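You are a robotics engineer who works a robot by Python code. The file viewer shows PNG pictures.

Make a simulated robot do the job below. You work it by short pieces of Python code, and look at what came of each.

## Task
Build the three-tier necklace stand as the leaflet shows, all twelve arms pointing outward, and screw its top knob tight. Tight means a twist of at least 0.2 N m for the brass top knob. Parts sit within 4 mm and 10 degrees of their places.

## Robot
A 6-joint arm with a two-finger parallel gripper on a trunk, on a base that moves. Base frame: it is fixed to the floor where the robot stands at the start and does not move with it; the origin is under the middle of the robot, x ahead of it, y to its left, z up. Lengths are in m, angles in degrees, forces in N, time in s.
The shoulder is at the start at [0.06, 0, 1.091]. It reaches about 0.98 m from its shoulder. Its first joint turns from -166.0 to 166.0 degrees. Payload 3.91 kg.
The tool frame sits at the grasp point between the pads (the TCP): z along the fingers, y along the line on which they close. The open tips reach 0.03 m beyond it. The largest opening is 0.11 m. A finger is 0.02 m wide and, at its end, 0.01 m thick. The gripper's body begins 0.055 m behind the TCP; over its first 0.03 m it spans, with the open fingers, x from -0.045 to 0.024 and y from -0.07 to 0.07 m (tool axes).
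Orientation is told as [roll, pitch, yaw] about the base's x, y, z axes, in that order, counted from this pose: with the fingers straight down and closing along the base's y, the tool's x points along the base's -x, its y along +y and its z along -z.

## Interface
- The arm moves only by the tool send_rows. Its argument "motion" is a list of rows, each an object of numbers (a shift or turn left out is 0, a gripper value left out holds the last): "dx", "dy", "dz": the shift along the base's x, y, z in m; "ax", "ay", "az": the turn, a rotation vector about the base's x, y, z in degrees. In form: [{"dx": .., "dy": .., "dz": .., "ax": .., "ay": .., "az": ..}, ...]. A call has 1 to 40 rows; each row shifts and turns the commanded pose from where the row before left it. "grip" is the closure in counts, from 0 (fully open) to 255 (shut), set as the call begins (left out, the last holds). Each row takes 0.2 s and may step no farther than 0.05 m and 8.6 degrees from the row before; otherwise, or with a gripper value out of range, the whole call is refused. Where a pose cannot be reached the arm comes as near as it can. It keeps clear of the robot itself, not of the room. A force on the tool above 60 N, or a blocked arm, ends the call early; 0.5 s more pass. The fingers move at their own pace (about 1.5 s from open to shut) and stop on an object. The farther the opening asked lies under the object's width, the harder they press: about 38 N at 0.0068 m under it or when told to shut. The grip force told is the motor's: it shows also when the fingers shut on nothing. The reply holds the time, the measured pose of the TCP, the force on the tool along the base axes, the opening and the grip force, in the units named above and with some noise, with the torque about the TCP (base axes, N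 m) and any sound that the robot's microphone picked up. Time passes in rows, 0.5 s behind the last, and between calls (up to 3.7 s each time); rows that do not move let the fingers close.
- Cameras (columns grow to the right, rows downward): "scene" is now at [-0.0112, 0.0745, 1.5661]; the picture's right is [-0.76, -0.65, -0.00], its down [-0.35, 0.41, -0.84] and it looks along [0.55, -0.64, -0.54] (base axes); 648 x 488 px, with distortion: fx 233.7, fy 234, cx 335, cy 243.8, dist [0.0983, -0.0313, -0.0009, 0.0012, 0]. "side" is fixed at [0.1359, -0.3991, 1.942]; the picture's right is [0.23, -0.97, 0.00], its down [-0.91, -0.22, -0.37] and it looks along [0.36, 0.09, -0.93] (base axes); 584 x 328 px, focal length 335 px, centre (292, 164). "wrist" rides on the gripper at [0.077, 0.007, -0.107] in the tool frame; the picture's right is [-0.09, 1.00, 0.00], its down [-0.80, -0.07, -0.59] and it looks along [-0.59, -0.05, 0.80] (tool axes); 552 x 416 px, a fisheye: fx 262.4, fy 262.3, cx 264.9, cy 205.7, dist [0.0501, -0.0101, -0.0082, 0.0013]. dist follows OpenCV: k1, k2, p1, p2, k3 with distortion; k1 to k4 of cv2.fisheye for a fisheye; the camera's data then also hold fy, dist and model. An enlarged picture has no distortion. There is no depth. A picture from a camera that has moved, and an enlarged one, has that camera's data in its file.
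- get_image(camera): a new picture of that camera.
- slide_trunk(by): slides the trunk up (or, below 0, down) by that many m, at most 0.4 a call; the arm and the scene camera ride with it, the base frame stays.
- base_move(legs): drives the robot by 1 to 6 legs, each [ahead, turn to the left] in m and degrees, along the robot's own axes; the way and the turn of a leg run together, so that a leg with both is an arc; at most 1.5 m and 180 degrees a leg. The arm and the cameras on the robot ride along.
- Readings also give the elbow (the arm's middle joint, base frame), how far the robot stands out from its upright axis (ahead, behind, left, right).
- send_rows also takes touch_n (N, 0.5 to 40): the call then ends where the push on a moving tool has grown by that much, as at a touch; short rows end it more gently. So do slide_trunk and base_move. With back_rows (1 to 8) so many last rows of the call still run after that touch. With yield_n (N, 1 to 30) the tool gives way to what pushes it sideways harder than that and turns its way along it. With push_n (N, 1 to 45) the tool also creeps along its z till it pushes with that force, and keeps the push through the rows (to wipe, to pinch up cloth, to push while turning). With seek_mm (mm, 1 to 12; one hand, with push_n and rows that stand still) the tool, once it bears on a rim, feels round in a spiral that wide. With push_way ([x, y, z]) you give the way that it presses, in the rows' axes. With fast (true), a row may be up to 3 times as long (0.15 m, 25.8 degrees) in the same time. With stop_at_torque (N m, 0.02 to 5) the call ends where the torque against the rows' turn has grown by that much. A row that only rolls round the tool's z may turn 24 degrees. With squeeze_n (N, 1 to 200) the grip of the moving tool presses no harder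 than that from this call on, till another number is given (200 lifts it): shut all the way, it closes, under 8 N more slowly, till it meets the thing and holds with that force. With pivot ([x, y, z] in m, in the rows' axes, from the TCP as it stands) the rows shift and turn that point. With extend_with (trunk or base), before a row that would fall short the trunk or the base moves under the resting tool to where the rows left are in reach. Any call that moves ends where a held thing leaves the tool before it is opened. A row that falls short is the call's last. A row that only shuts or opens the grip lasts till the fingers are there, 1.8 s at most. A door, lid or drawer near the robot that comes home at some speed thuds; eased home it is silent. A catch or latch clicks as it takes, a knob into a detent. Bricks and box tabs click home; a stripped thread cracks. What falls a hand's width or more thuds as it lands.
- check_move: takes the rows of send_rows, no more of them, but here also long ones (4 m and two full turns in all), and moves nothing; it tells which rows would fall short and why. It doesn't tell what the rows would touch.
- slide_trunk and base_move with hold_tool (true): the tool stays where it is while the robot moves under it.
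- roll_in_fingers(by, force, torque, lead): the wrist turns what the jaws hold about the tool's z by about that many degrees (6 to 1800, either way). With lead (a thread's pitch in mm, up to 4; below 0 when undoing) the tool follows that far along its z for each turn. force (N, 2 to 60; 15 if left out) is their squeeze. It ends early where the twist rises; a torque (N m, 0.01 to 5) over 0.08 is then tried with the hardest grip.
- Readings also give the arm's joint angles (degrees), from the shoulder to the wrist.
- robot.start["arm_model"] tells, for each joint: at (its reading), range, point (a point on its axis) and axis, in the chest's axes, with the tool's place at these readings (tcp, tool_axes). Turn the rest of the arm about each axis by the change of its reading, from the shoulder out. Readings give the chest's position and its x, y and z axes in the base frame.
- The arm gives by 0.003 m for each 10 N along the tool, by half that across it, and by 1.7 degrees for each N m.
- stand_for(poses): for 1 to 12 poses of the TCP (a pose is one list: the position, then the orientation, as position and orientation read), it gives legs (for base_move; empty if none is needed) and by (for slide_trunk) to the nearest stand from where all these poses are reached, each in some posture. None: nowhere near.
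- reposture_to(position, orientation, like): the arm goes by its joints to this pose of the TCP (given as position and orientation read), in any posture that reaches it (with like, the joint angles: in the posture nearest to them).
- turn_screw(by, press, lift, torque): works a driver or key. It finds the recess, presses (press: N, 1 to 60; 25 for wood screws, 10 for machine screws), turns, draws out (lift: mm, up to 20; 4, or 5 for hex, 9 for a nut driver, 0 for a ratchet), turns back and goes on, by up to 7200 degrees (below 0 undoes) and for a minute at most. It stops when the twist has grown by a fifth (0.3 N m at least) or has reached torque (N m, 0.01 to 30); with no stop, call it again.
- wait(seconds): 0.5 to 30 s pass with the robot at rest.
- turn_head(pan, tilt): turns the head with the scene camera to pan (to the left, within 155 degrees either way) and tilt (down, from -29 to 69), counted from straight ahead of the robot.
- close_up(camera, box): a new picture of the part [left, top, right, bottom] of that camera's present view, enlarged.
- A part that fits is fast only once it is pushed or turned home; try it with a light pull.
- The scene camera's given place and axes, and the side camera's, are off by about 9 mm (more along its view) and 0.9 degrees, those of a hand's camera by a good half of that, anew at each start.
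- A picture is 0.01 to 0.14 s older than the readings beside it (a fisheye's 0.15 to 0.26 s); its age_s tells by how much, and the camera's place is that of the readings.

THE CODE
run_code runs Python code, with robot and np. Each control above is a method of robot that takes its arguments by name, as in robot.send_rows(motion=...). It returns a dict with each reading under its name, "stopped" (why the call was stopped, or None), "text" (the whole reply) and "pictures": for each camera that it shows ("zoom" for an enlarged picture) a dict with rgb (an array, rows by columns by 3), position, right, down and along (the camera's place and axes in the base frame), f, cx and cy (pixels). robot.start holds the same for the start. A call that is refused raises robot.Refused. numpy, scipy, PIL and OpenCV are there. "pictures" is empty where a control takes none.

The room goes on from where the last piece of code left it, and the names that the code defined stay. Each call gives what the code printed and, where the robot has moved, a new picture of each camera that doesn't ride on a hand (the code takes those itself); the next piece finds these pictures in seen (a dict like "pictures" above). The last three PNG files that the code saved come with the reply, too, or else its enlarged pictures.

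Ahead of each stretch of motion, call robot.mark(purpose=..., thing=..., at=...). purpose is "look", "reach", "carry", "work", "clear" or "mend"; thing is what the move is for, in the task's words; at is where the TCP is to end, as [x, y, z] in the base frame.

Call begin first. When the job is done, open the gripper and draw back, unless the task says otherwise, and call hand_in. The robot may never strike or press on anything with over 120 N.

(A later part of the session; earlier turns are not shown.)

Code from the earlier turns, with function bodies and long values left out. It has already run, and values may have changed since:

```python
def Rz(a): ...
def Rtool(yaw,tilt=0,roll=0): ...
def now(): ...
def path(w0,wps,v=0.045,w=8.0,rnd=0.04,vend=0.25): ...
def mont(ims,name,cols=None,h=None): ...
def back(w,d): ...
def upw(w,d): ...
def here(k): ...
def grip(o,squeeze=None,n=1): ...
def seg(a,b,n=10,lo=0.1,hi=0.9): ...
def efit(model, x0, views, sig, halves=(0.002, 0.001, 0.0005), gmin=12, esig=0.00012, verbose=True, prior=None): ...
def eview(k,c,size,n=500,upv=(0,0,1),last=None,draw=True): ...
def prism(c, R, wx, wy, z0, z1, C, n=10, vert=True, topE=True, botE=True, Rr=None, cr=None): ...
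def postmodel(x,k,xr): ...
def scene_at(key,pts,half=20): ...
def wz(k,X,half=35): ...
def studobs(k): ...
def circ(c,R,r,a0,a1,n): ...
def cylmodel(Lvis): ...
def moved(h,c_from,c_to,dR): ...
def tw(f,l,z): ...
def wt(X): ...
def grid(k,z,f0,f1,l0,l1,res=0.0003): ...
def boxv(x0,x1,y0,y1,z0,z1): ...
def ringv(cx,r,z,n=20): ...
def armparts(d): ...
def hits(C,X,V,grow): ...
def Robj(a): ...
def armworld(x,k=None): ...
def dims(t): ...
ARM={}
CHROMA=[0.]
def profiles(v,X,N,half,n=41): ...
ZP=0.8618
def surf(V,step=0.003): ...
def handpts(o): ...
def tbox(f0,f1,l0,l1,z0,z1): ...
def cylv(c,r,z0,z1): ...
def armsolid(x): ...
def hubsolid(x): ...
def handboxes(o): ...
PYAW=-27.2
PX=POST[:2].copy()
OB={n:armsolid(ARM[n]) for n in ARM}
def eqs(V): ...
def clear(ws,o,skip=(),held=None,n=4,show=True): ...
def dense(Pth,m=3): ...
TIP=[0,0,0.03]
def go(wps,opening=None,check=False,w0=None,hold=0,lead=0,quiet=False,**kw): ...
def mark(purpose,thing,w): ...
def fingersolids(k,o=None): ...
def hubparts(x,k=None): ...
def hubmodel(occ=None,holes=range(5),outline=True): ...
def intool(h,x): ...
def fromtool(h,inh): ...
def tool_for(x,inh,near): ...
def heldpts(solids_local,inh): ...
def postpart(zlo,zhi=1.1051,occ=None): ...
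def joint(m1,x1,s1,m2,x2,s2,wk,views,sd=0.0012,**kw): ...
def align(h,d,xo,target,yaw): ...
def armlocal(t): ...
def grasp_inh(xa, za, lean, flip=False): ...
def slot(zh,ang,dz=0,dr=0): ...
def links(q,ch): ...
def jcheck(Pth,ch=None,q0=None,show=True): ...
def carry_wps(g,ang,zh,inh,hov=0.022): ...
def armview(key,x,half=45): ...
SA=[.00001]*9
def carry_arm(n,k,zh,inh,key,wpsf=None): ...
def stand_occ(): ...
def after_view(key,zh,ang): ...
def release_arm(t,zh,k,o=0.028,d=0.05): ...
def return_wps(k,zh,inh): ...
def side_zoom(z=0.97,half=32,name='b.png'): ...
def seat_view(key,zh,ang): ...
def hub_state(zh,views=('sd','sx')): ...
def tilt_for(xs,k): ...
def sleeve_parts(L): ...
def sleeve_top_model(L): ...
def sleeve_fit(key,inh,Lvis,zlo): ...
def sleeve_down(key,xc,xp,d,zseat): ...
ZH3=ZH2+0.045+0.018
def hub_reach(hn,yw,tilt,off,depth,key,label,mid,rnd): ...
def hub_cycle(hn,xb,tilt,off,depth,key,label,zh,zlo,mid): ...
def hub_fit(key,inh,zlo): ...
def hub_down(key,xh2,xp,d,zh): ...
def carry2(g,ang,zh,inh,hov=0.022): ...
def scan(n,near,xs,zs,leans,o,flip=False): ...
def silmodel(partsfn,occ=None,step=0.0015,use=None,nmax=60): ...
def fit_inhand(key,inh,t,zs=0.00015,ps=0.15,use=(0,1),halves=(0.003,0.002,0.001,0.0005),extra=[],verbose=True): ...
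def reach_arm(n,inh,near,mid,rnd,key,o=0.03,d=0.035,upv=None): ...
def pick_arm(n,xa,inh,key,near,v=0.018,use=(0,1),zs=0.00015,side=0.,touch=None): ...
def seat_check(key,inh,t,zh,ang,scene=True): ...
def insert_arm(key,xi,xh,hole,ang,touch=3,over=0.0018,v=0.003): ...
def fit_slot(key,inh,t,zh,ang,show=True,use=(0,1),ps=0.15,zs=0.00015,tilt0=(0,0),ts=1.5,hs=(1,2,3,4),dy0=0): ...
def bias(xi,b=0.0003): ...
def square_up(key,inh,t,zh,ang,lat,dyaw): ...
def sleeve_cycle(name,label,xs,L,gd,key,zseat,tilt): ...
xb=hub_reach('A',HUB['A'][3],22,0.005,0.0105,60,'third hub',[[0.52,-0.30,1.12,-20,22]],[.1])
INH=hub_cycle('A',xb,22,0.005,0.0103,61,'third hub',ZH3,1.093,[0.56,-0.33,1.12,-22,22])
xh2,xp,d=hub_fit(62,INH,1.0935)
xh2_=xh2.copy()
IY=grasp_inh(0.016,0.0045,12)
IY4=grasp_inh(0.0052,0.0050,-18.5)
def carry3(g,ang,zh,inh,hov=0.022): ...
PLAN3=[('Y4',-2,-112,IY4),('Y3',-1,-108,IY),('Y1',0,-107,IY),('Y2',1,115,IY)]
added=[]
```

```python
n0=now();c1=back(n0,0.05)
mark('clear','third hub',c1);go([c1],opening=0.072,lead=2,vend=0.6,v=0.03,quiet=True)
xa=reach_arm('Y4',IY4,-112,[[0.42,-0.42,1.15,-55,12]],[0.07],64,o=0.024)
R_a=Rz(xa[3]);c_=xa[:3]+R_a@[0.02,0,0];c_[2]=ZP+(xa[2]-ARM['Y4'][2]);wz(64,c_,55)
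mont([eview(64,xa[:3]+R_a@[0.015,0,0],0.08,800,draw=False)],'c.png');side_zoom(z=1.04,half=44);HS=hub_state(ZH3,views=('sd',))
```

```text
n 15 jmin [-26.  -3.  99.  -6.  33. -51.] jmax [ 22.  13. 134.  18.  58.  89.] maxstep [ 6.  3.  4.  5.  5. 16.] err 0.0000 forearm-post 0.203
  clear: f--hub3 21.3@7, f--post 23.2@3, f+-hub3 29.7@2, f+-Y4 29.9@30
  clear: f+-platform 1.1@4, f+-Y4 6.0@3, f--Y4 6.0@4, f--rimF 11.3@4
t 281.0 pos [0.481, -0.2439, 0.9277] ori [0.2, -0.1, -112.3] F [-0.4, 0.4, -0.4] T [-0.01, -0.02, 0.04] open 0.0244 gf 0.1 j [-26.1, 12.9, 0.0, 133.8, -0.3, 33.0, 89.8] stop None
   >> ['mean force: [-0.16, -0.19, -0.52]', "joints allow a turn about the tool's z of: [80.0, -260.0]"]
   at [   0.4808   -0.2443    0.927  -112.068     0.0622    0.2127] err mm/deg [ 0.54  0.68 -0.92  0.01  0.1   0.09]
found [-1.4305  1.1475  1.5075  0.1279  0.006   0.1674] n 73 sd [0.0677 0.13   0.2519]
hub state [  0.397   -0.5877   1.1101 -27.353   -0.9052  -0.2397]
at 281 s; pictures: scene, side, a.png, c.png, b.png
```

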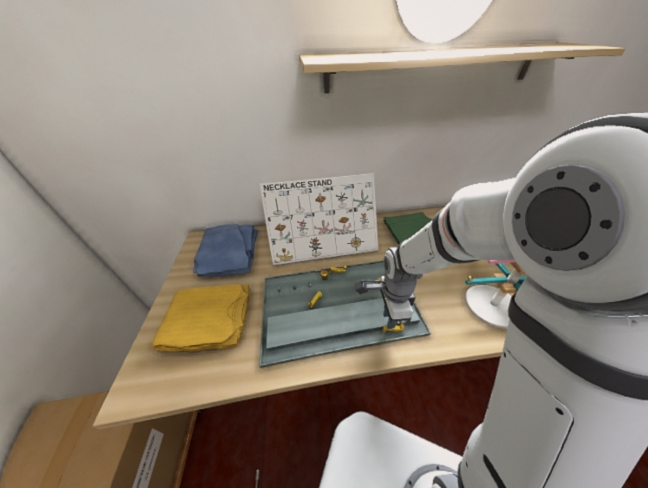

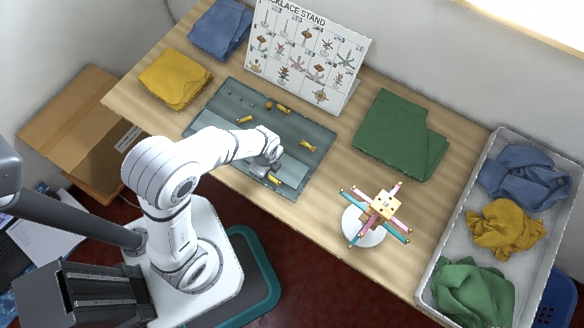

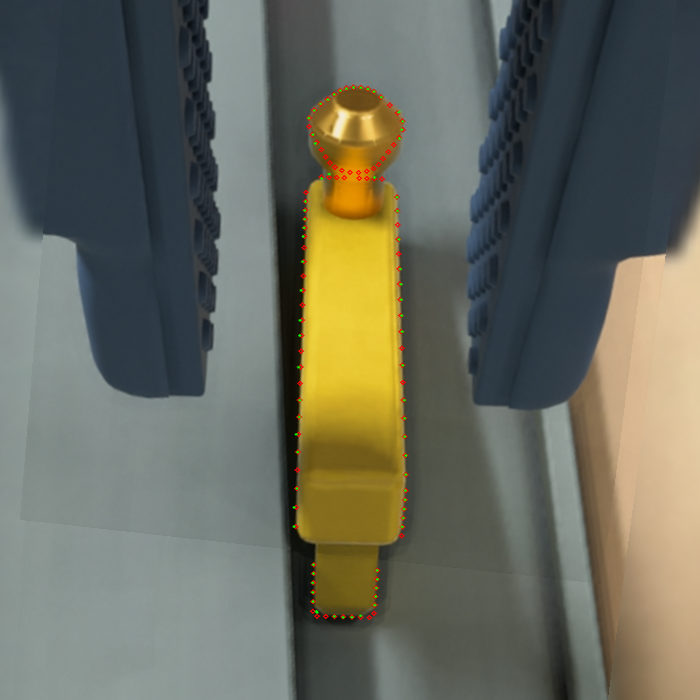

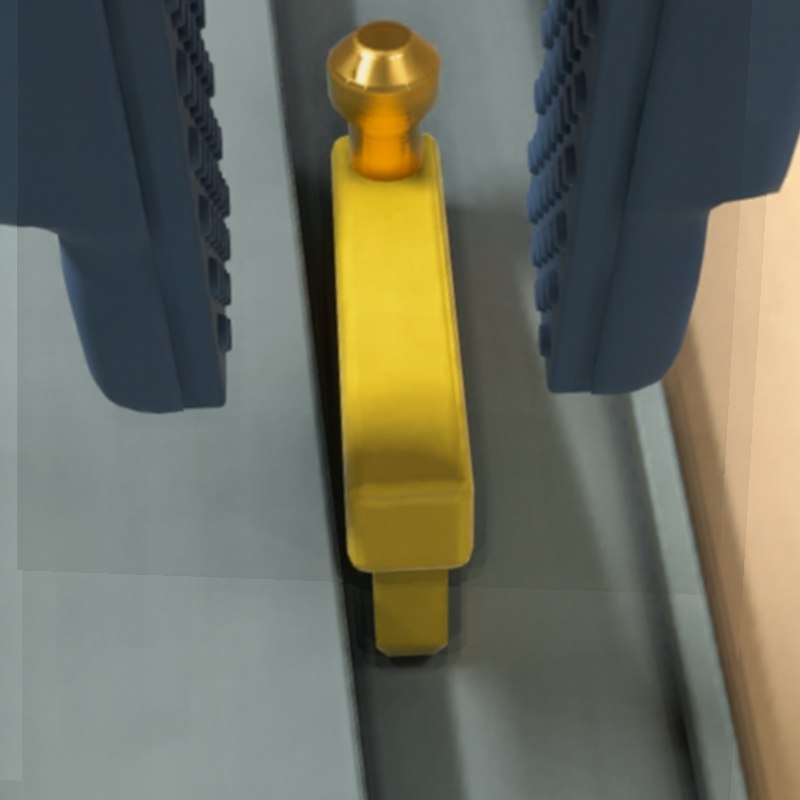

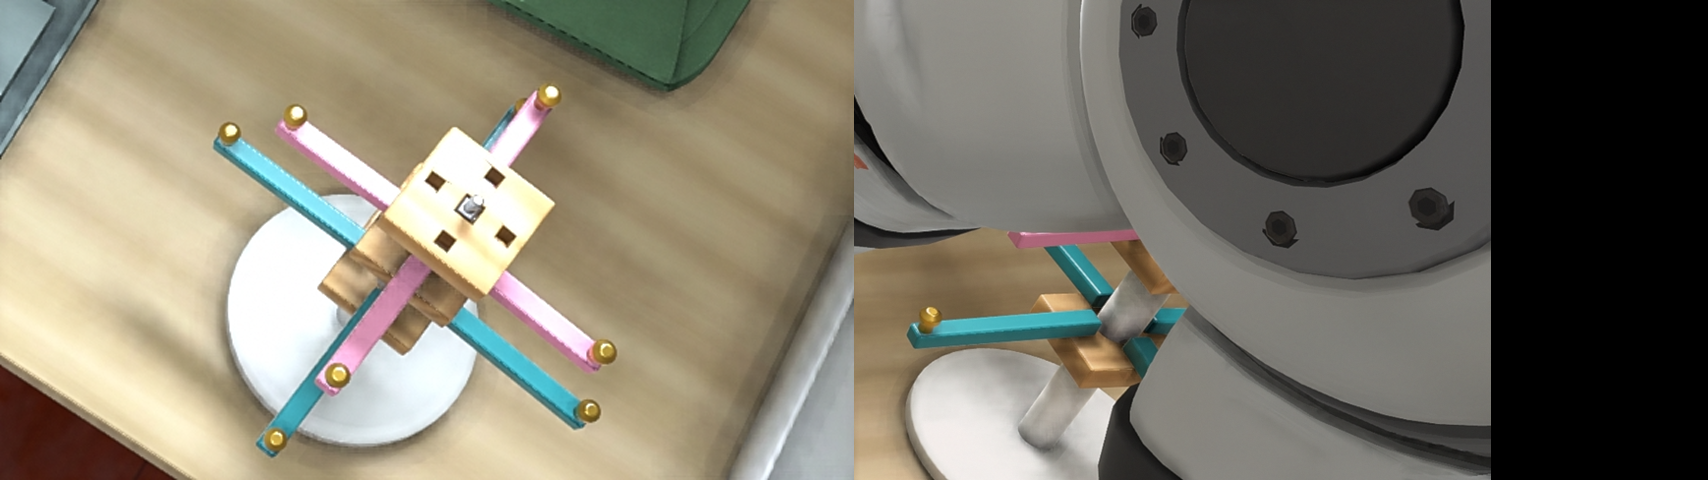

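```python
print(PLAN3)
print(xa,HS,now())
```

```text
[('Y4', -2, -112, (array([0.0065, 0.    , 0.0331]), array([[-0.9483,  0.    , -0.3173],
       [ 0.    ,  1.    ,  0.    ],
       [ 0.3173,  0.    , -0.9483]]))), ('Y3', -1, -108, (array([0.0147, 0.    , 0.0377]), array([[-0.9781,  0.    ,  0.2079],
       [ 0.    ,  1.    ,  0.    ],
       [-0.2079,  0.    , -0.9781]]))), ('Y1', 0, -107, (array([0.0147, 0.    , 0.0377]), array([[-0.9781,  0.    ,  0.2079],
       [ 0.    ,  1.    ,  0.    ],
       [-0.2079,  0.    , -0.9781]]))), ('Y2', 1, 115, (array([0.0147, 0.    , 0.0377]), array([[-0.9781,  0.    ,  0.2079],
       [ 0.    ,  1.    ,  0.    ],
       [-0.2079,  0.    , -0.9781]])))]
[   0.4814   -0.2378    0.8613 -111.9038   18.5474    0.299     0.056     0.012     0.012     0.006     0.0073    0.015     0.006     0.0122    0.006 ] [  0.397   -0.5877   1.1101 -27.353   -0.9052  -0.2397   0.0108   0.0075   0.02     0.058    0.0178] [   0.4808   -0.2443    0.927  -112.068     0.0622    0.2127]
at 281 s; pictures: none, as the robot has not moved
```

```python
g=tool_for(xa,IY4,-112);print(g,TIP,ARM['Y4'],list(OB.keys()))
clear(np.linspace(now(),g,8),0.024)
clear(np.linspace(now(),g,8),0.012)
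```

```text
[   0.4788   -0.2438    0.8944 -111.9986   -0.0477    0.2835] [0, 0, 0.03] [   0.4829   -0.239     0.8598 -112.0316   18.5415    0.1316    0.056     0.012     0.012     0.006     0.0073    0.015     0.006     0.0122    0.006 ] ['Y1', 'Y2', 'Y3', 'Y4', 'knob', 'pins', 'floor', 'platform', 'rimB', 'rimF', 'rimR', 'rimL', 'post', 'base', 'long', 'basket', 'leaflet', 'hub1', 'onT0', 'onT-1', 'onT1', 'onT-2', 'mid_on', 'hub2', 'onP1', 'onP0', 'onP-1', 'onP-2', 'short_on', 'hub3']
  clear: f+-platform 2.6@7, f+-Y4 4.2@7, f--Y4 6.9@4, f--rimF 12.8@7
  clear: f+-Y4 -1.8@7, f--Y4 1.2@5, f+-platform 2.6@7, f--rimF 12.8@7
at 281 s; pictures: none, as the robot has not moved
```

View /tmp/a.png

```text
The path /tmp/a.png does not exist. Please provide a valid path.
```

```python
L=xa[6];mont([eview(64,xa[:3]+Robj(xa[3:6])@[L/2-.006,0,0.006],L+0.05,800,upv=Robj(xa[3:6])[:,0])],'a.png')
print(OB['platform'][0].min(0),OB['platform'][0].max(0))
R=Rtool(*g[3:]);B=handboxes(0.024)
for nm in ('f+','f-'): print(nm,min((V@R.T+g[:3])[:,2].min() for V in B[nm]))
```

```text
[ 0.4578 -0.3719  0.8448] [0.6805 0.0802 0.8618]
f+ 0.8644379474030257
f- 0.8642697224674197
at 281 s; pictures: a.png
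```

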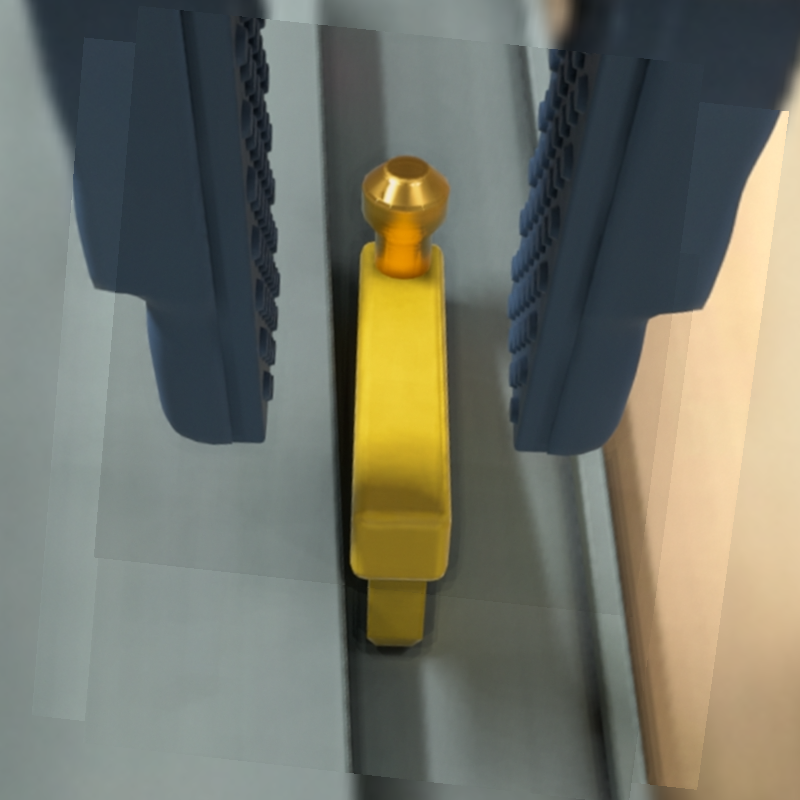

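```python
xq=xa.copy();xq[2]-=0.0007
g=tool_for(xq,IY4,-112)
r=go([g+np.r_[0,0,0.012,0,0,0],g],v=0.006,rnd=0.004,vend=0.4,touch_n=3)
print(r['stopped'],r['force'] if 'force' in r else r['text'])
```

```text
t 283.2 pos [0.4779, -0.2445, 0.8941] ori [0.2, -0.1, -112.3] F [-0.5, -0.1, 0.1] T [0.0, -0.04, 0.02] open 0.0244 gf 0.1 j [-26.1, 17.4, 0.0, 135.3, -0.4, 27.0, 89.9] stop None
   >> ["joints allow a turn about the tool's z of: [80.0, -260.0]"]
   at [   0.4795   -0.2427    0.8942 -112.0671    0.0832    0.3019] err mm/deg [ 0.71  1.11  0.49 -0.07  0.13  0.02]
None t: 283.2
position: [0.4779, -0.2445, 0.8941]
orientation: [0.2, -0.1, -112.3]
ft_force: [-0.5, -0.1, 0.1]
torque: [0.0, -0.04, 0.02]
opening: 0.0244
gripper_force: 0.1
joint angles: [-26.1, 17.4, 0.0, 135.3, -0.4, 27.0, 89.9]
elbow: [0.2899, -0.1617, 1.4135]
joints allow a turn about the tool's z of: [80.0, -260.0]
trunk travel left (down, up): [-0.466, 0.144]
robot x, y, heading: [0.1088, -0.0588, -48.9]
stands out: [0.444, 0.26, 0.269, 0.263]
chest position: [0.1074, -0.0596, 1.0404]
chest axes: [[0.6595, -0.7517, -0.0002], [0.7517, 0.6595, 0.0], [0.0001, -0.0002, 1.0]]
head pan, tilt: [20.0, 42.0]
at 283 s; pictures: scene, side
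```

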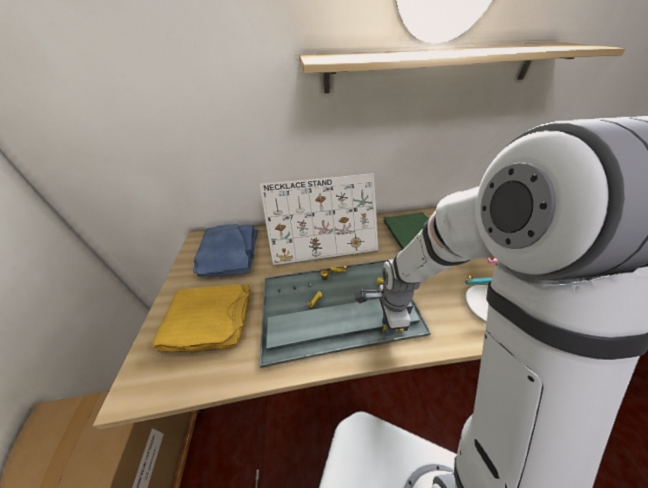

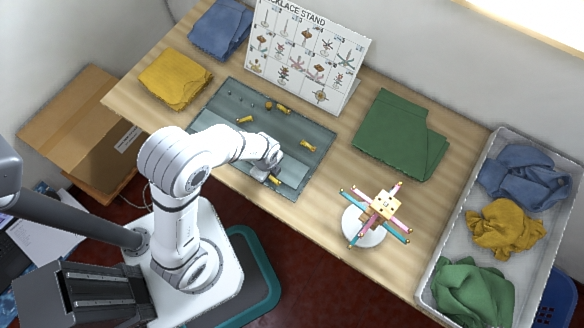

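```python
r=grip(0);print(r['opening'],r['ft_force'])
key=65;armview(key,xq);CHROMA[0]=1
h=here(key);x_=fromtool(h,IY4);x_[4]=xq[4];ih=intool(h,x_)
INH,xi=fit_inhand(key,ih,'Y',zs=0.0008,ps=0.5)
print(xi[:6],INH)
mont([eview(key,xi[:3]+Robj(xi[3:6])@[L/2-.006,0,0.006],L+0.04,700,upv=Robj(xi[3:6])[:,0])],'a.png')
```

```text
t 283.8 pos [0.4781, -0.2441, 0.894] ori [0.2, -0.1, -112.3] F [0.2, -0.6, 1.0] T [-0.02, -0.01, -0.04] open 0.0107 gf 38.5 j [-26.2, 17.4, 0.0, 135.3, -0.3, 27.0, 89.9] stop None
   >> ['mean force: [0.0, -0.28, -0.03]', "joints allow a turn about the tool's z of: [80.0, -260.0]"]
0.0107 [0.2, -0.6, 1.0]
in hand vs prior mm [-1.2601 -0.1113 -0.0724] deg [-0.0126  0.3427  0.0385] n 25
[   0.4817   -0.2375    0.861  -112.0026   18.8904    0.3259] (array([ 0.0053, -0.0001,  0.033 ]), array([[-0.9457, -0.0007, -0.3251],
       [-0.0006,  1.    , -0.0004],
       [ 0.3251, -0.0002, -0.9457]]))
at 284 s; pictures: scene, side, a.png
```

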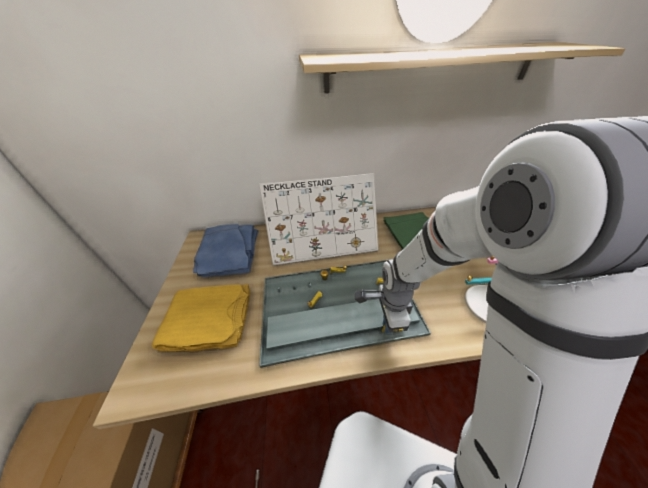

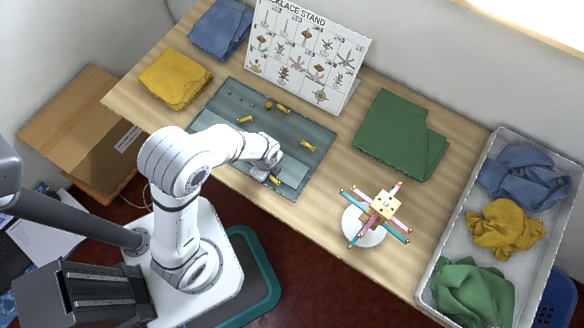

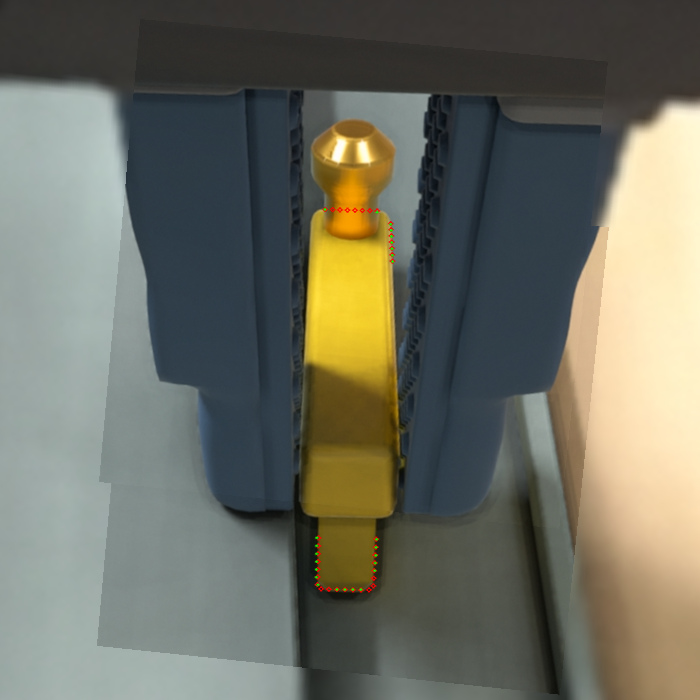

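```python
k=-2;ang=PYAW+90*k;key=66
carry_arm('Y4',k,ZH3,INH,key,carry3)
scene_at('s%d'%key,[[*PX,ZH3+.01],slot(ZH3,ang,.02,.03)[:3]],half=24)
mont([eview(key,slot(ZH3,ang,0.01)[:3],0.11,700,upv=Rz(ang)[:,0],draw=False),eview('s%d'%key,slot(ZH3,ang,.015,.0)[:3],0.12,700,draw=False)],'b.png')
```

```text
n 18 jmin [-26.   3.  69. -10.  27.  90.] jmax [ 11.  27. 135.  -0. 101. 148.] maxstep [3. 4. 7. 2. 6. 6.] err 0.0000 forearm-post 0.179
  clear: held-hub3 7.0@32, held-post 11.0@32, f+-post 11.6@32, f--post 11.6@32
t 287.8 pos [0.3839, -0.5818, 1.1656] ori [0.0, -18.6, 152.9] F [-0.3, -0.7, -0.4] T [-0.01, -0.02, 0.01] open 0.0107 gf 37.7 j [11.0, 27.2, 0.0, 71.8, -10.0, 96.9, 147.6] stop None
   >> ['mean force: [0.18, 0.27, -0.27]', "joints allow a turn about the tool's z of: [20.0, -320.0]"]
   at [   0.3836   -0.5817    1.1637 -207.0563   18.666    -0.0394] err mm/deg [-0.74 -0.46 -1.21  0.1  -0.31 -0.01]
at 288 s; pictures: scene, side, b.png
```

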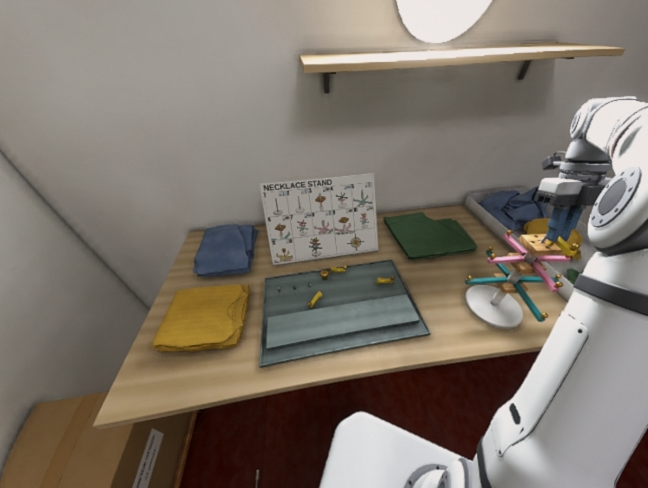

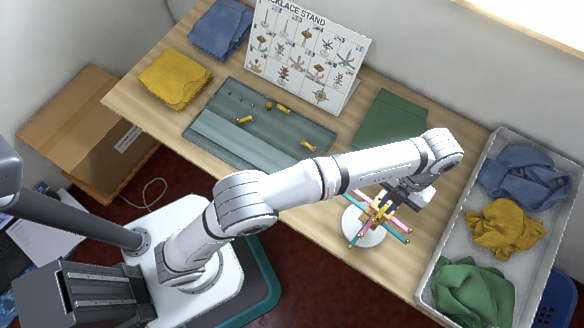

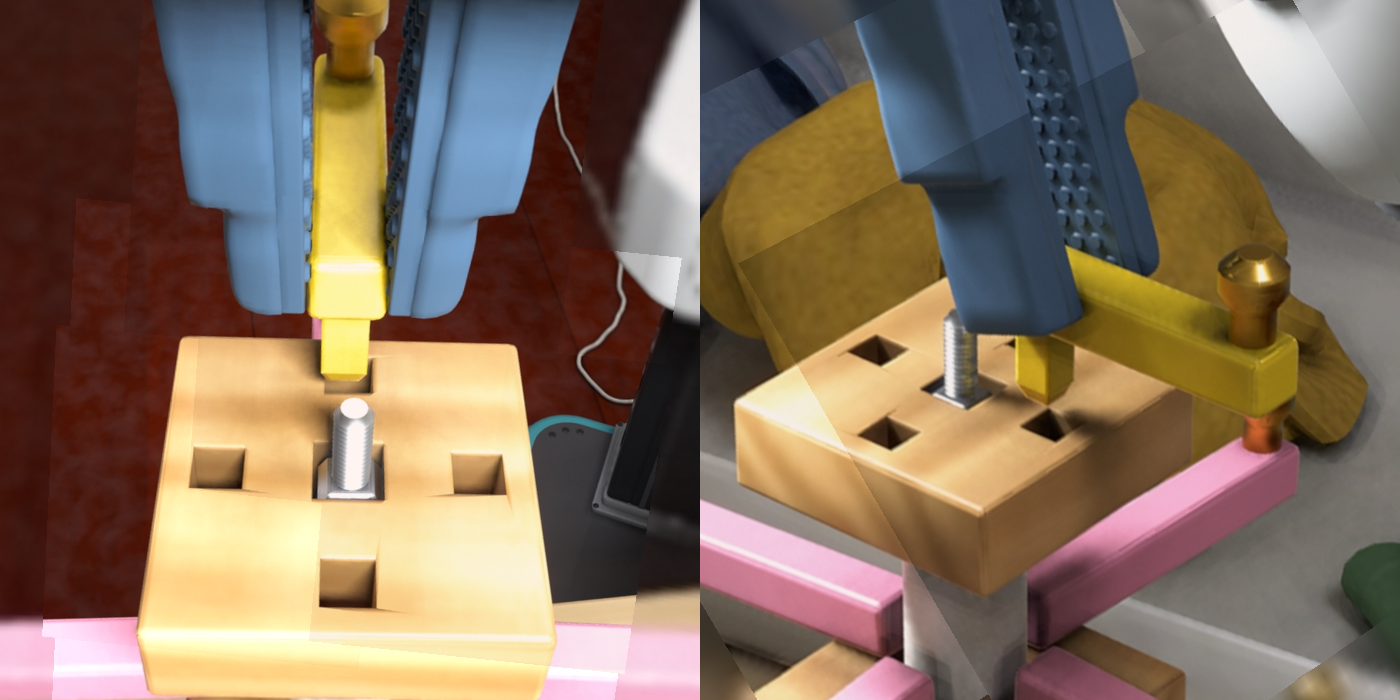

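```python
_,xi,xh,hole=fit_slot(key,INH,'Y',ZH3,ang,tilt0=tilt_for(HS,k),dy0=HS[3]-PYAW,zs=0.0008,ps=0.5)
```

```text
in hand vs prior mm [ 0.2243  0.1177 -0.3597] deg [-0.0174 -0.1515  0.2912] n 23
hub [   0.3936   -0.5858    1.1099 -207.426     0.2269    0.0487] n 88 sd [0.0905 0.0537 0.1375 0.0749 0.115  0.1329] 
arm [  0.3789  -0.5793   1.131  152.628    0.1547   0.0969] 
tip-hole (radial,lateral,z) mm [-4.0101  1.0473  6.1817] dyaw 0.05398043764000704
at 288 s; pictures: a.png
```

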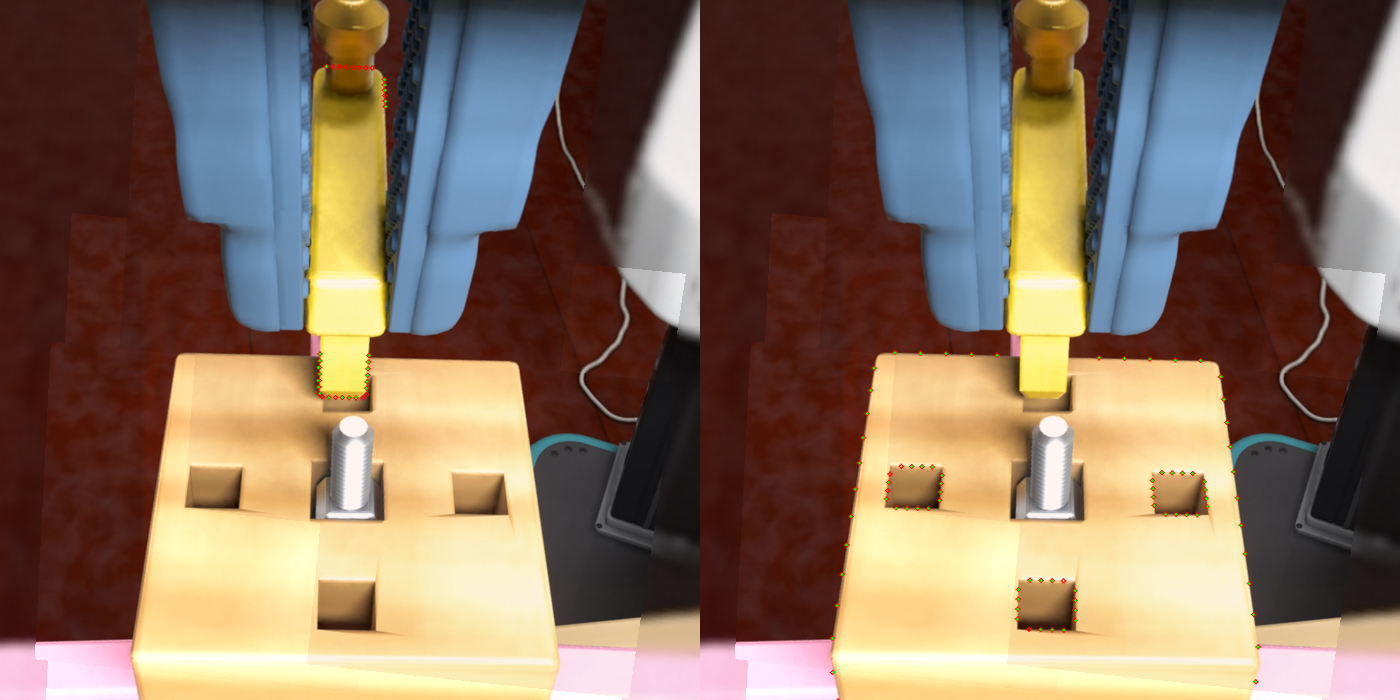

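```python
def slot_joint(key,xi,xh,ang,t='Y'):
    sk='s%d'%key;CHROMA[0]=0.8
    FSk=fingersolids(key)
    occ=armsolid(xi)+FSk+[V.mean(0)+(V-V.mean(0))*1.15 for V in stand_occ()]
    m1=silmodel(armworld,lambda k:FSk+OB['post'],use=(0,1),step=0.001)
    m2=hubmodel(lambda k:occ,holes=(1,2,3,4))
    a,b,d=joint(m1,xi,[.002,.002,.002,.3,1,.3]+SA,m2,xh,[.002,.002,.0012,1.,1,1]+[.00005,.00005,.00001,.00005,.0001],key,[key,sk],sd=0.003,halves=(0.004,0.003,0.002,0.001,0.0006),verbose=False)
    L=efit.last
    hole=b[:3]+Robj(b[3:6])@[0.02,0,0];tip=a[:3]+Robj(a[3:6])@[0,0,-0.015]
    print('arm',a[:6],'\nhub',b[:6],'d',d*1e3,'\ntip-hole',Rz(ang).T@(tip-hole)*1e3,[m[1].sum() for m in L['M']])
    mont([eview(key,hole+[0,0,.01],0.11,700,upv=Rz(ang)[:,0],last=L),eview(sk,hole+[0,0,.01],0.12,700,last=L)],'b.png')
    return a,b,d
a_,b_,d_=slot_joint(key,xi,xh,ang)
```

```text
arm [  0.3801  -0.5797   1.1309 152.786   -0.7873  -0.1576] 
hub [   0.3963   -0.587     1.1105 -207.3979    0.0624    0.0868] d [-2.7356  1.1645 -0.5055] 
tip-hole [-2.0602  0.9997  5.4766] [np.int64(112), np.int64(104)]
at 288 s; pictures: b.png
```

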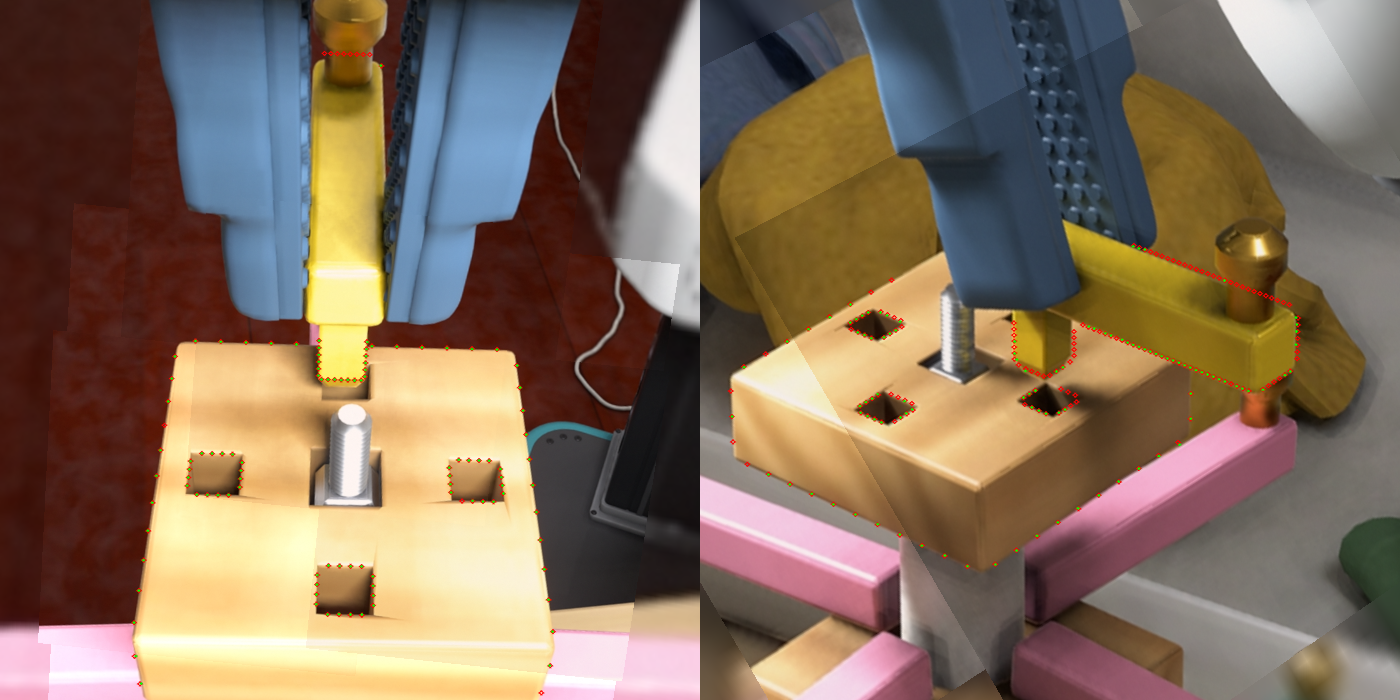

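```python
def slot_joint(key,xi,xh,ang,t='Y',use=(0,1,2,3),halves=(0.003,0.002,0.0015,0.001,0.0006),ps=2.):
    sk='s%d'%key;CHROMA[0]=0.8
    FSk=fingersolids(key)
    occ=armsolid(xi)+FSk+[V.mean(0)+(V-V.mean(0))*1.15 for V in stand_occ()]
    m1=silmodel(armworld,lambda k:FSk+OB['post'],use=use,step=0.001)
    m2=hubmodel(lambda k:occ,holes=(1,2,3,4))
    a,b,d=joint(m1,xi,[.002,.002,.002,.3,ps,.3]+SA,m2,xh,[.002,.002,.0012,1.,1,1]+[.00005,.00005,.00001,.00005,.0001],key,[key,sk],sd=0.003,halves=halves,verbose=False)
    L=efit.last
    hole=b[:3]+Robj(b[3:6])@[0.02,0,0];tip=a[:3]+Robj(a[3:6])@[0,0,-0.015]
    print('arm',a[:6],'\nhub',b[:6],'d',d*1e3,'\ntip-hole',Rz(ang).T@(tip-hole)*1e3,[m[1].sum() for m in L['M']])
    mont([eview(key,hole+[0,0,.02]+Rz(ang)@[.012,0,0],0.075,900,upv=Rz(ang)[:,0],last=L),eview(sk,hole+[0,0,.02]+Rz(ang)@[.018,0,0],0.075,900,last=L)],'b.png')
    return a,b,d
print(len(armparts(xi[6:])),SA)
x1=a_.copy();x1[4]=1.0;x1[2]-=0.0003
a2,b2,d2=slot_joint(key,x1,b_,ang)
```

```text
3 [1e-05, 1e-05, 1e-05, 1e-05, 1e-05, 1e-05, 1e-05, 1e-05, 1e-05]
arm [  0.38    -0.5795   1.131  152.6635  -0.786    0.0314] 
hub [   0.3963   -0.5868    1.1106 -207.4186    0.0923    0.0769] d [-2.627   1.0074 -0.5659] 
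tip-hole [-2.0069  1.0238  5.4991] [np.int64(114), np.int64(117)]
at 288 s; pictures: b.png
```

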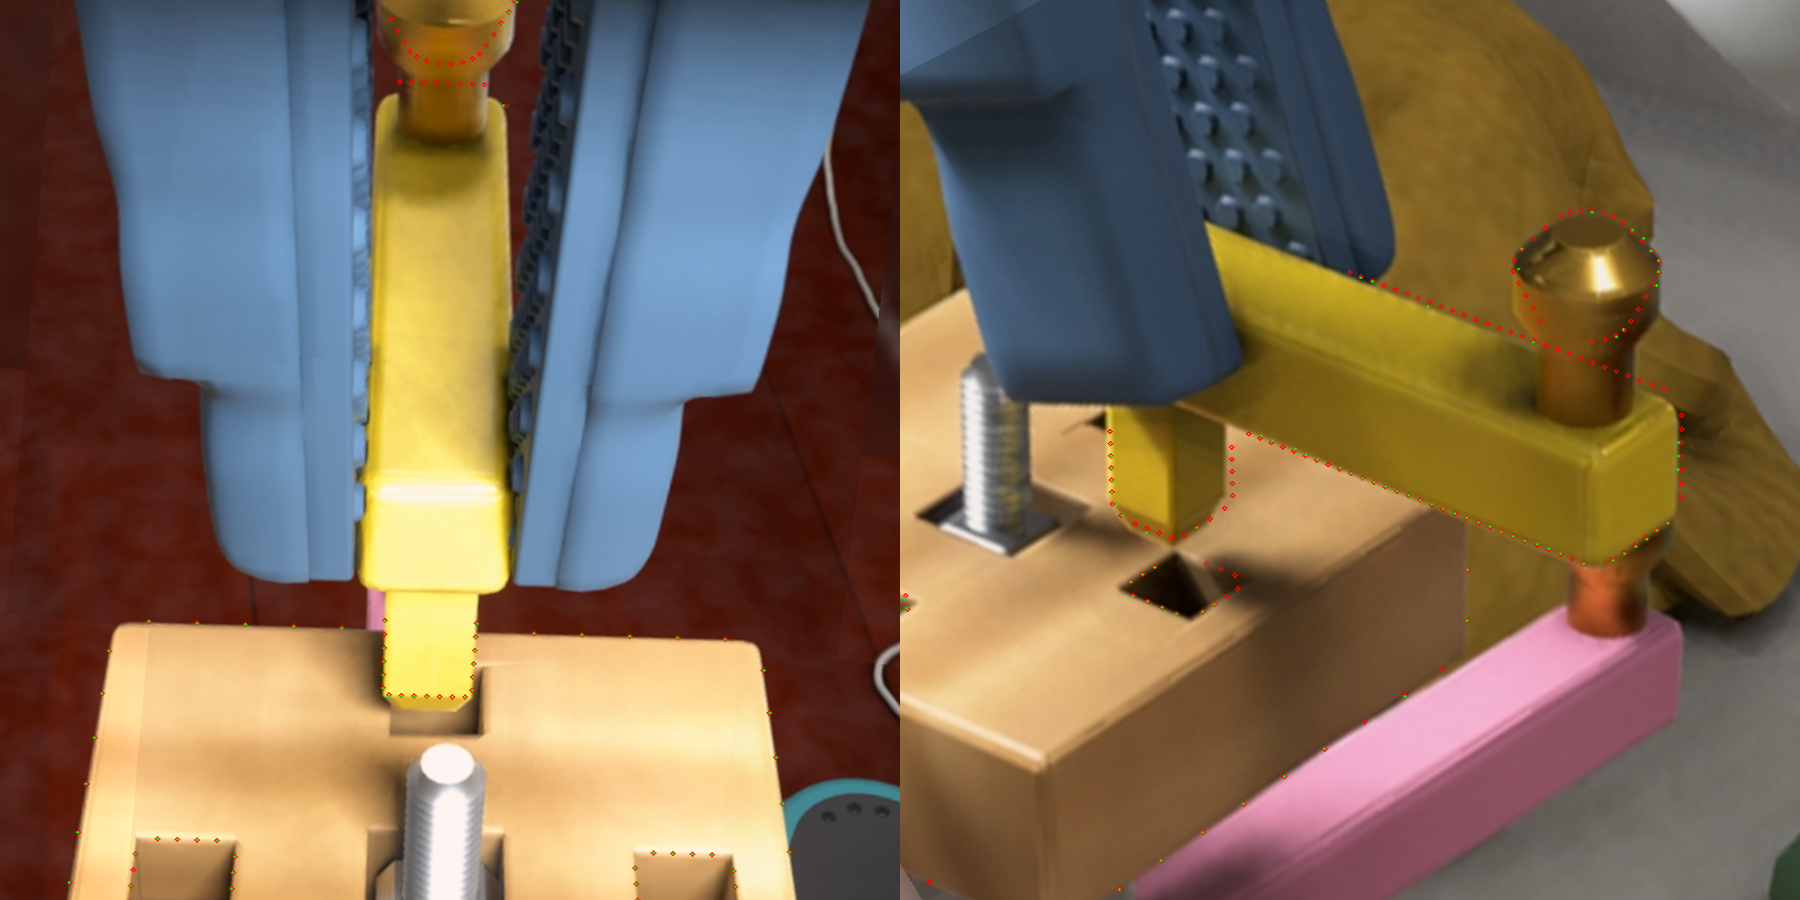

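```python
x1=a2.copy();x1[:3]+=Rz(ang)@[-0.0008,0,-0.0006];x1[4]=0
def slot_joint2(key,xi,xh,d0,ang,use=(0,1),halves=(0.0007,0.0006,0.0005),ps=1.):
    sk='s%d'%key;CHROMA[0]=0.9
    FSk=fingersolids(key)
    occ=armsolid(xi)+FSk+[V.mean(0)+(V-V.mean(0))*1.15 for V in stand_occ()]
    m1=silmodel(armworld,lambda k:FSk+OB['post']+([armsolid(xi)[2]]),use=use,step=0.001)
    m2=hubmodel(lambda k:occ,holes=(1,2,3,4));n1=len(xi);n2=len(xh)
    def m(x,k,xr):
        d=x[n1+n2:] if k==key else np.zeros(3)
        E=np.vstack([m1(x[:n1],k,xr[:n1].copy()),m2(x[n1:n1+n2],k,xr[n1:n1+n2].copy())]);E[:,:3]+=d;return E
    x=efit(m,np.r_[xi,xh,d0],[key,sk],np.r_[[.002,.002,.002,.3,ps,.3]+SA,[.002,.002,.0012,1.,1,1]+[.00005,.00005,.00001,.00005,.0001],[.003]*3],halves=halves,verbose=False)
    a,b,d=x[:n1],x[n1:n1+n2],x[n1+n2:];L=efit.last
    hole=b[:3]+Robj(b[3:6])@[0.02,0,0];tip=a[:3]+Robj(a[3:6])@[0,0,-0.015]
    print('arm',a[:6],'\nhub',b[:6],'d',d*1e3,'\ntip-hole',Rz(ang).T@(tip-hole)*1e3,[m[1].sum() for m in L['M']])
    mont([eview(key,hole+[0,0,.02]+Rz(ang)@[.012,0,0],0.075,900,upv=Rz(ang)[:,0],last=L),eview(sk,hole+[0,0,.02]+Rz(ang)@[.018,0,0],0.075,900,last=L)],'b.png')
    return a,b,d
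a3,b3,d3=slot_joint2(key,x1,b2,d2,ang)
```

```text
arm [  0.3808  -0.5802   1.1302 152.5224  -0.2334   0.1637] 
hub [   0.3964   -0.5872    1.1103 -207.4135    0.1234    0.0928] d [-2.7505  1.335  -0.264 ] 
tip-hole [-2.904   1.0618  4.8685] [np.int64(105), np.int64(86)]
at 288 s; pictures: b.png
```

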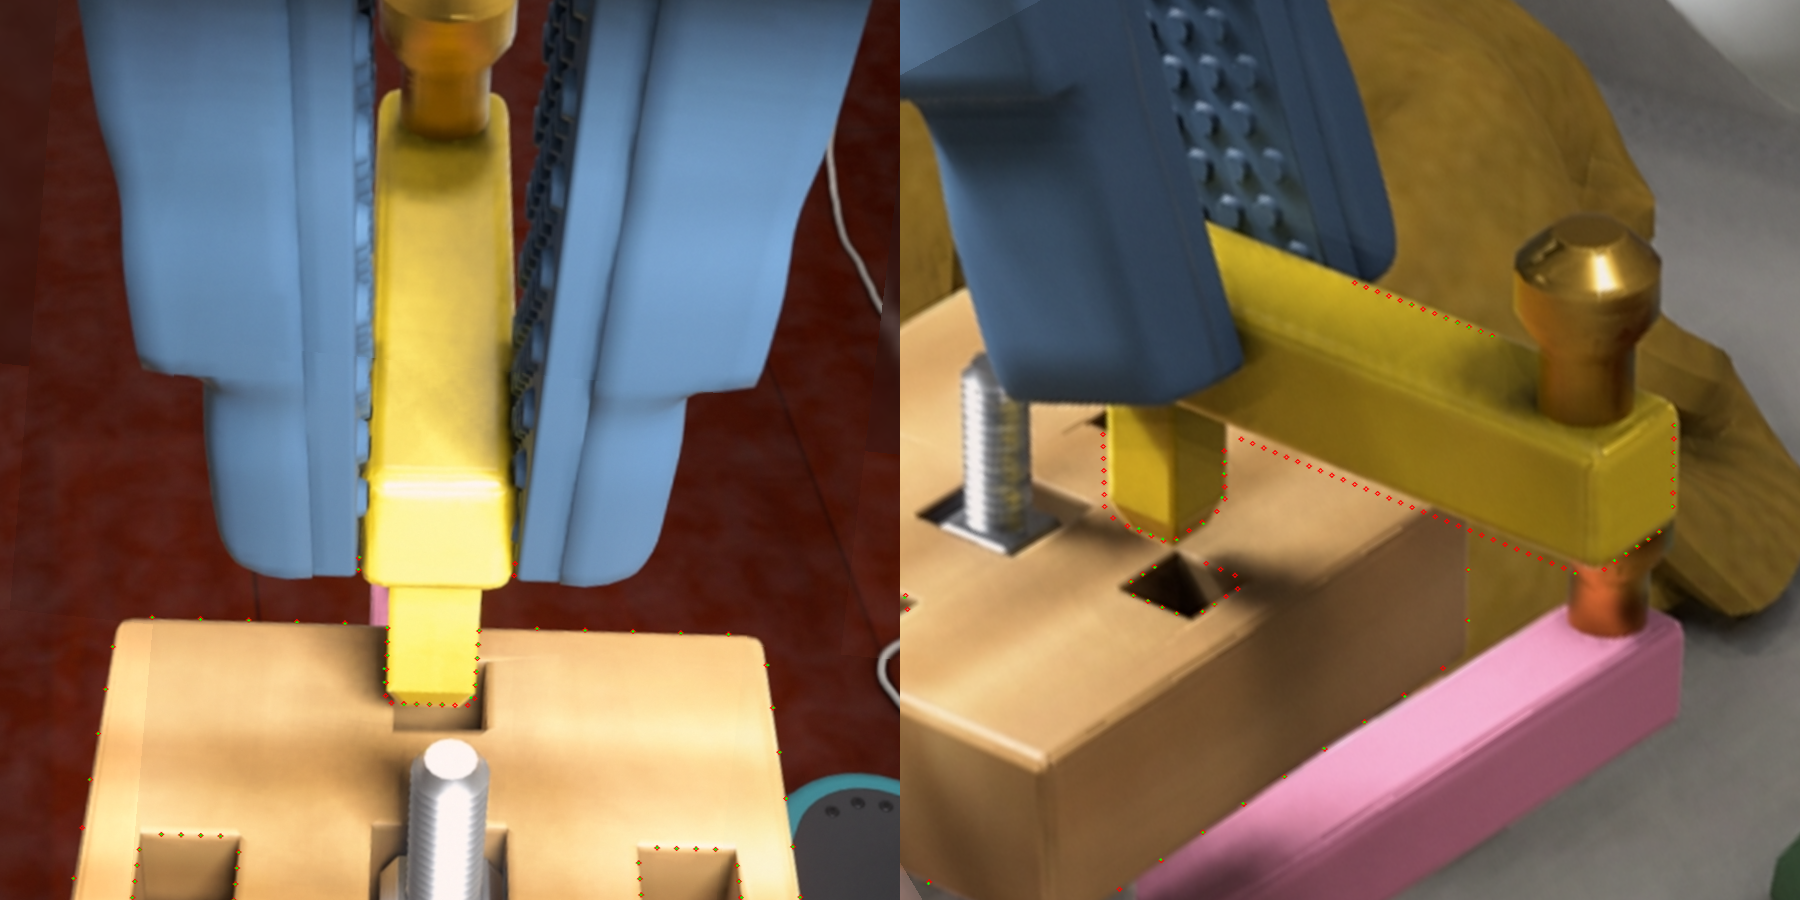

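```python
xi=(a2+a3)/2;xh=(b2+b3)/2;xi[3]=ang+360;xi[4:6]=0;xh[3]=ang;xh[4:6]=0
hole=xh[:3]+Robj(xh[3:6])@[0.02,0,0]
print(Rz(ang).T@(xi[:3]-hole)*1e3)
r=insert_arm(key,xi,xh,hole,ang)
seat_view(67,ZH3,ang)
```

```text
[-2.5892  0.9422 20.1454]
square-up shift mm [0. 0.]
t 290.6 pos [0.3825, -0.5811, 1.144] ori [-0.1, -18.6, 152.9] F [1.0, 0.8, 0.5] T [0.0, 0.02, 0.05] open 0.0107 gf 38.0 j [11.1, 27.0, 0.0, 75.2, -10.0, 93.6, 148.0] stop None
   >> ['mean force: [-0.29, 0.06, 0.89]', "joints allow a turn about the tool's z of: [20.0, -320.0]"]
   at [   0.3835   -0.5791    1.144  -206.9261   18.5989   -0.1083] err mm/deg [ 1.79  0.64  2.23  0.13 -0.07 -0.07]
went down mm 19.716990852944427 needed 20.14539262290782
at 291 s; pictures: scene, side, a.png
```

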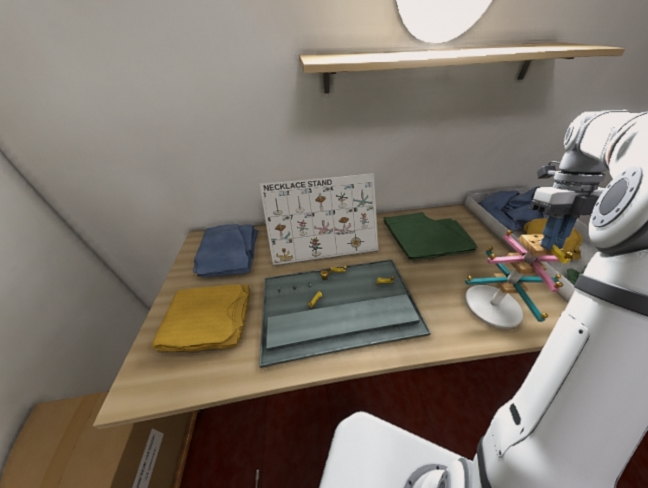

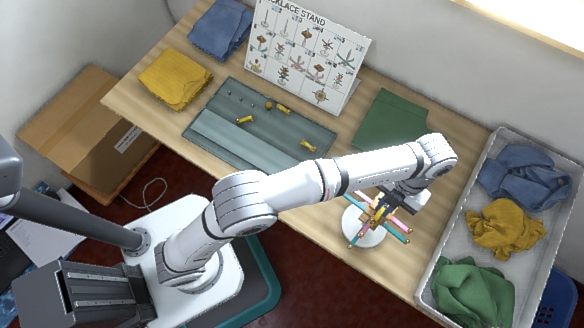

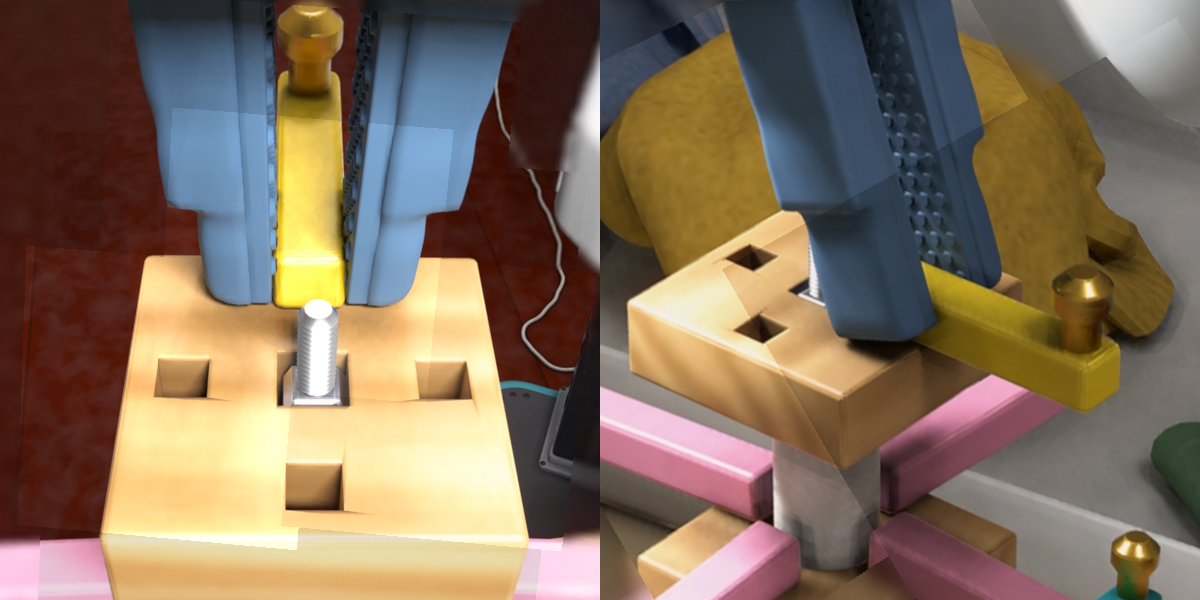

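```python
xh_=seat_check(67,INH,'Y',ZH3,ang)
mont([eview('s67',slot(ZH3,ang,.005,.005)[:3],0.06,900,draw=False)],'b.png')
for n in ('Y3','Y1','Y2'): print(n,ARM[n][:6],tool_for(ARM[n],IY,dict(Y3=-108,Y1=-107,Y2=115)[n]))
print(now())
```

```text
hub [   0.3961   -0.585     1.1106 -207.1764    0.1863   -0.0551] arm in hub mm [19.4053 -0.8377  0.4781]
Y3 [   0.6317   -0.3273    0.8598 -108.1056   18.3713    0.5138] [   0.6215   -0.3574    0.8849 -107.9817  -30.3708    0.5652]
Y1 [   0.7547   -0.2072    0.8596 -107.4352   18.729     0.2056] [   0.745    -0.2376    0.8846 -107.3854  -30.7289    0.2266]
Y2 [  0.681   -0.1232   0.8599 114.5659  18.5502  -0.054 ] [  0.6678  -0.0943   0.8849 114.5529 -30.5502  -0.0594]
[   0.3835   -0.5791    1.144  -206.9261   18.5989   -0.1083]
at 291 s; pictures: b.png
```

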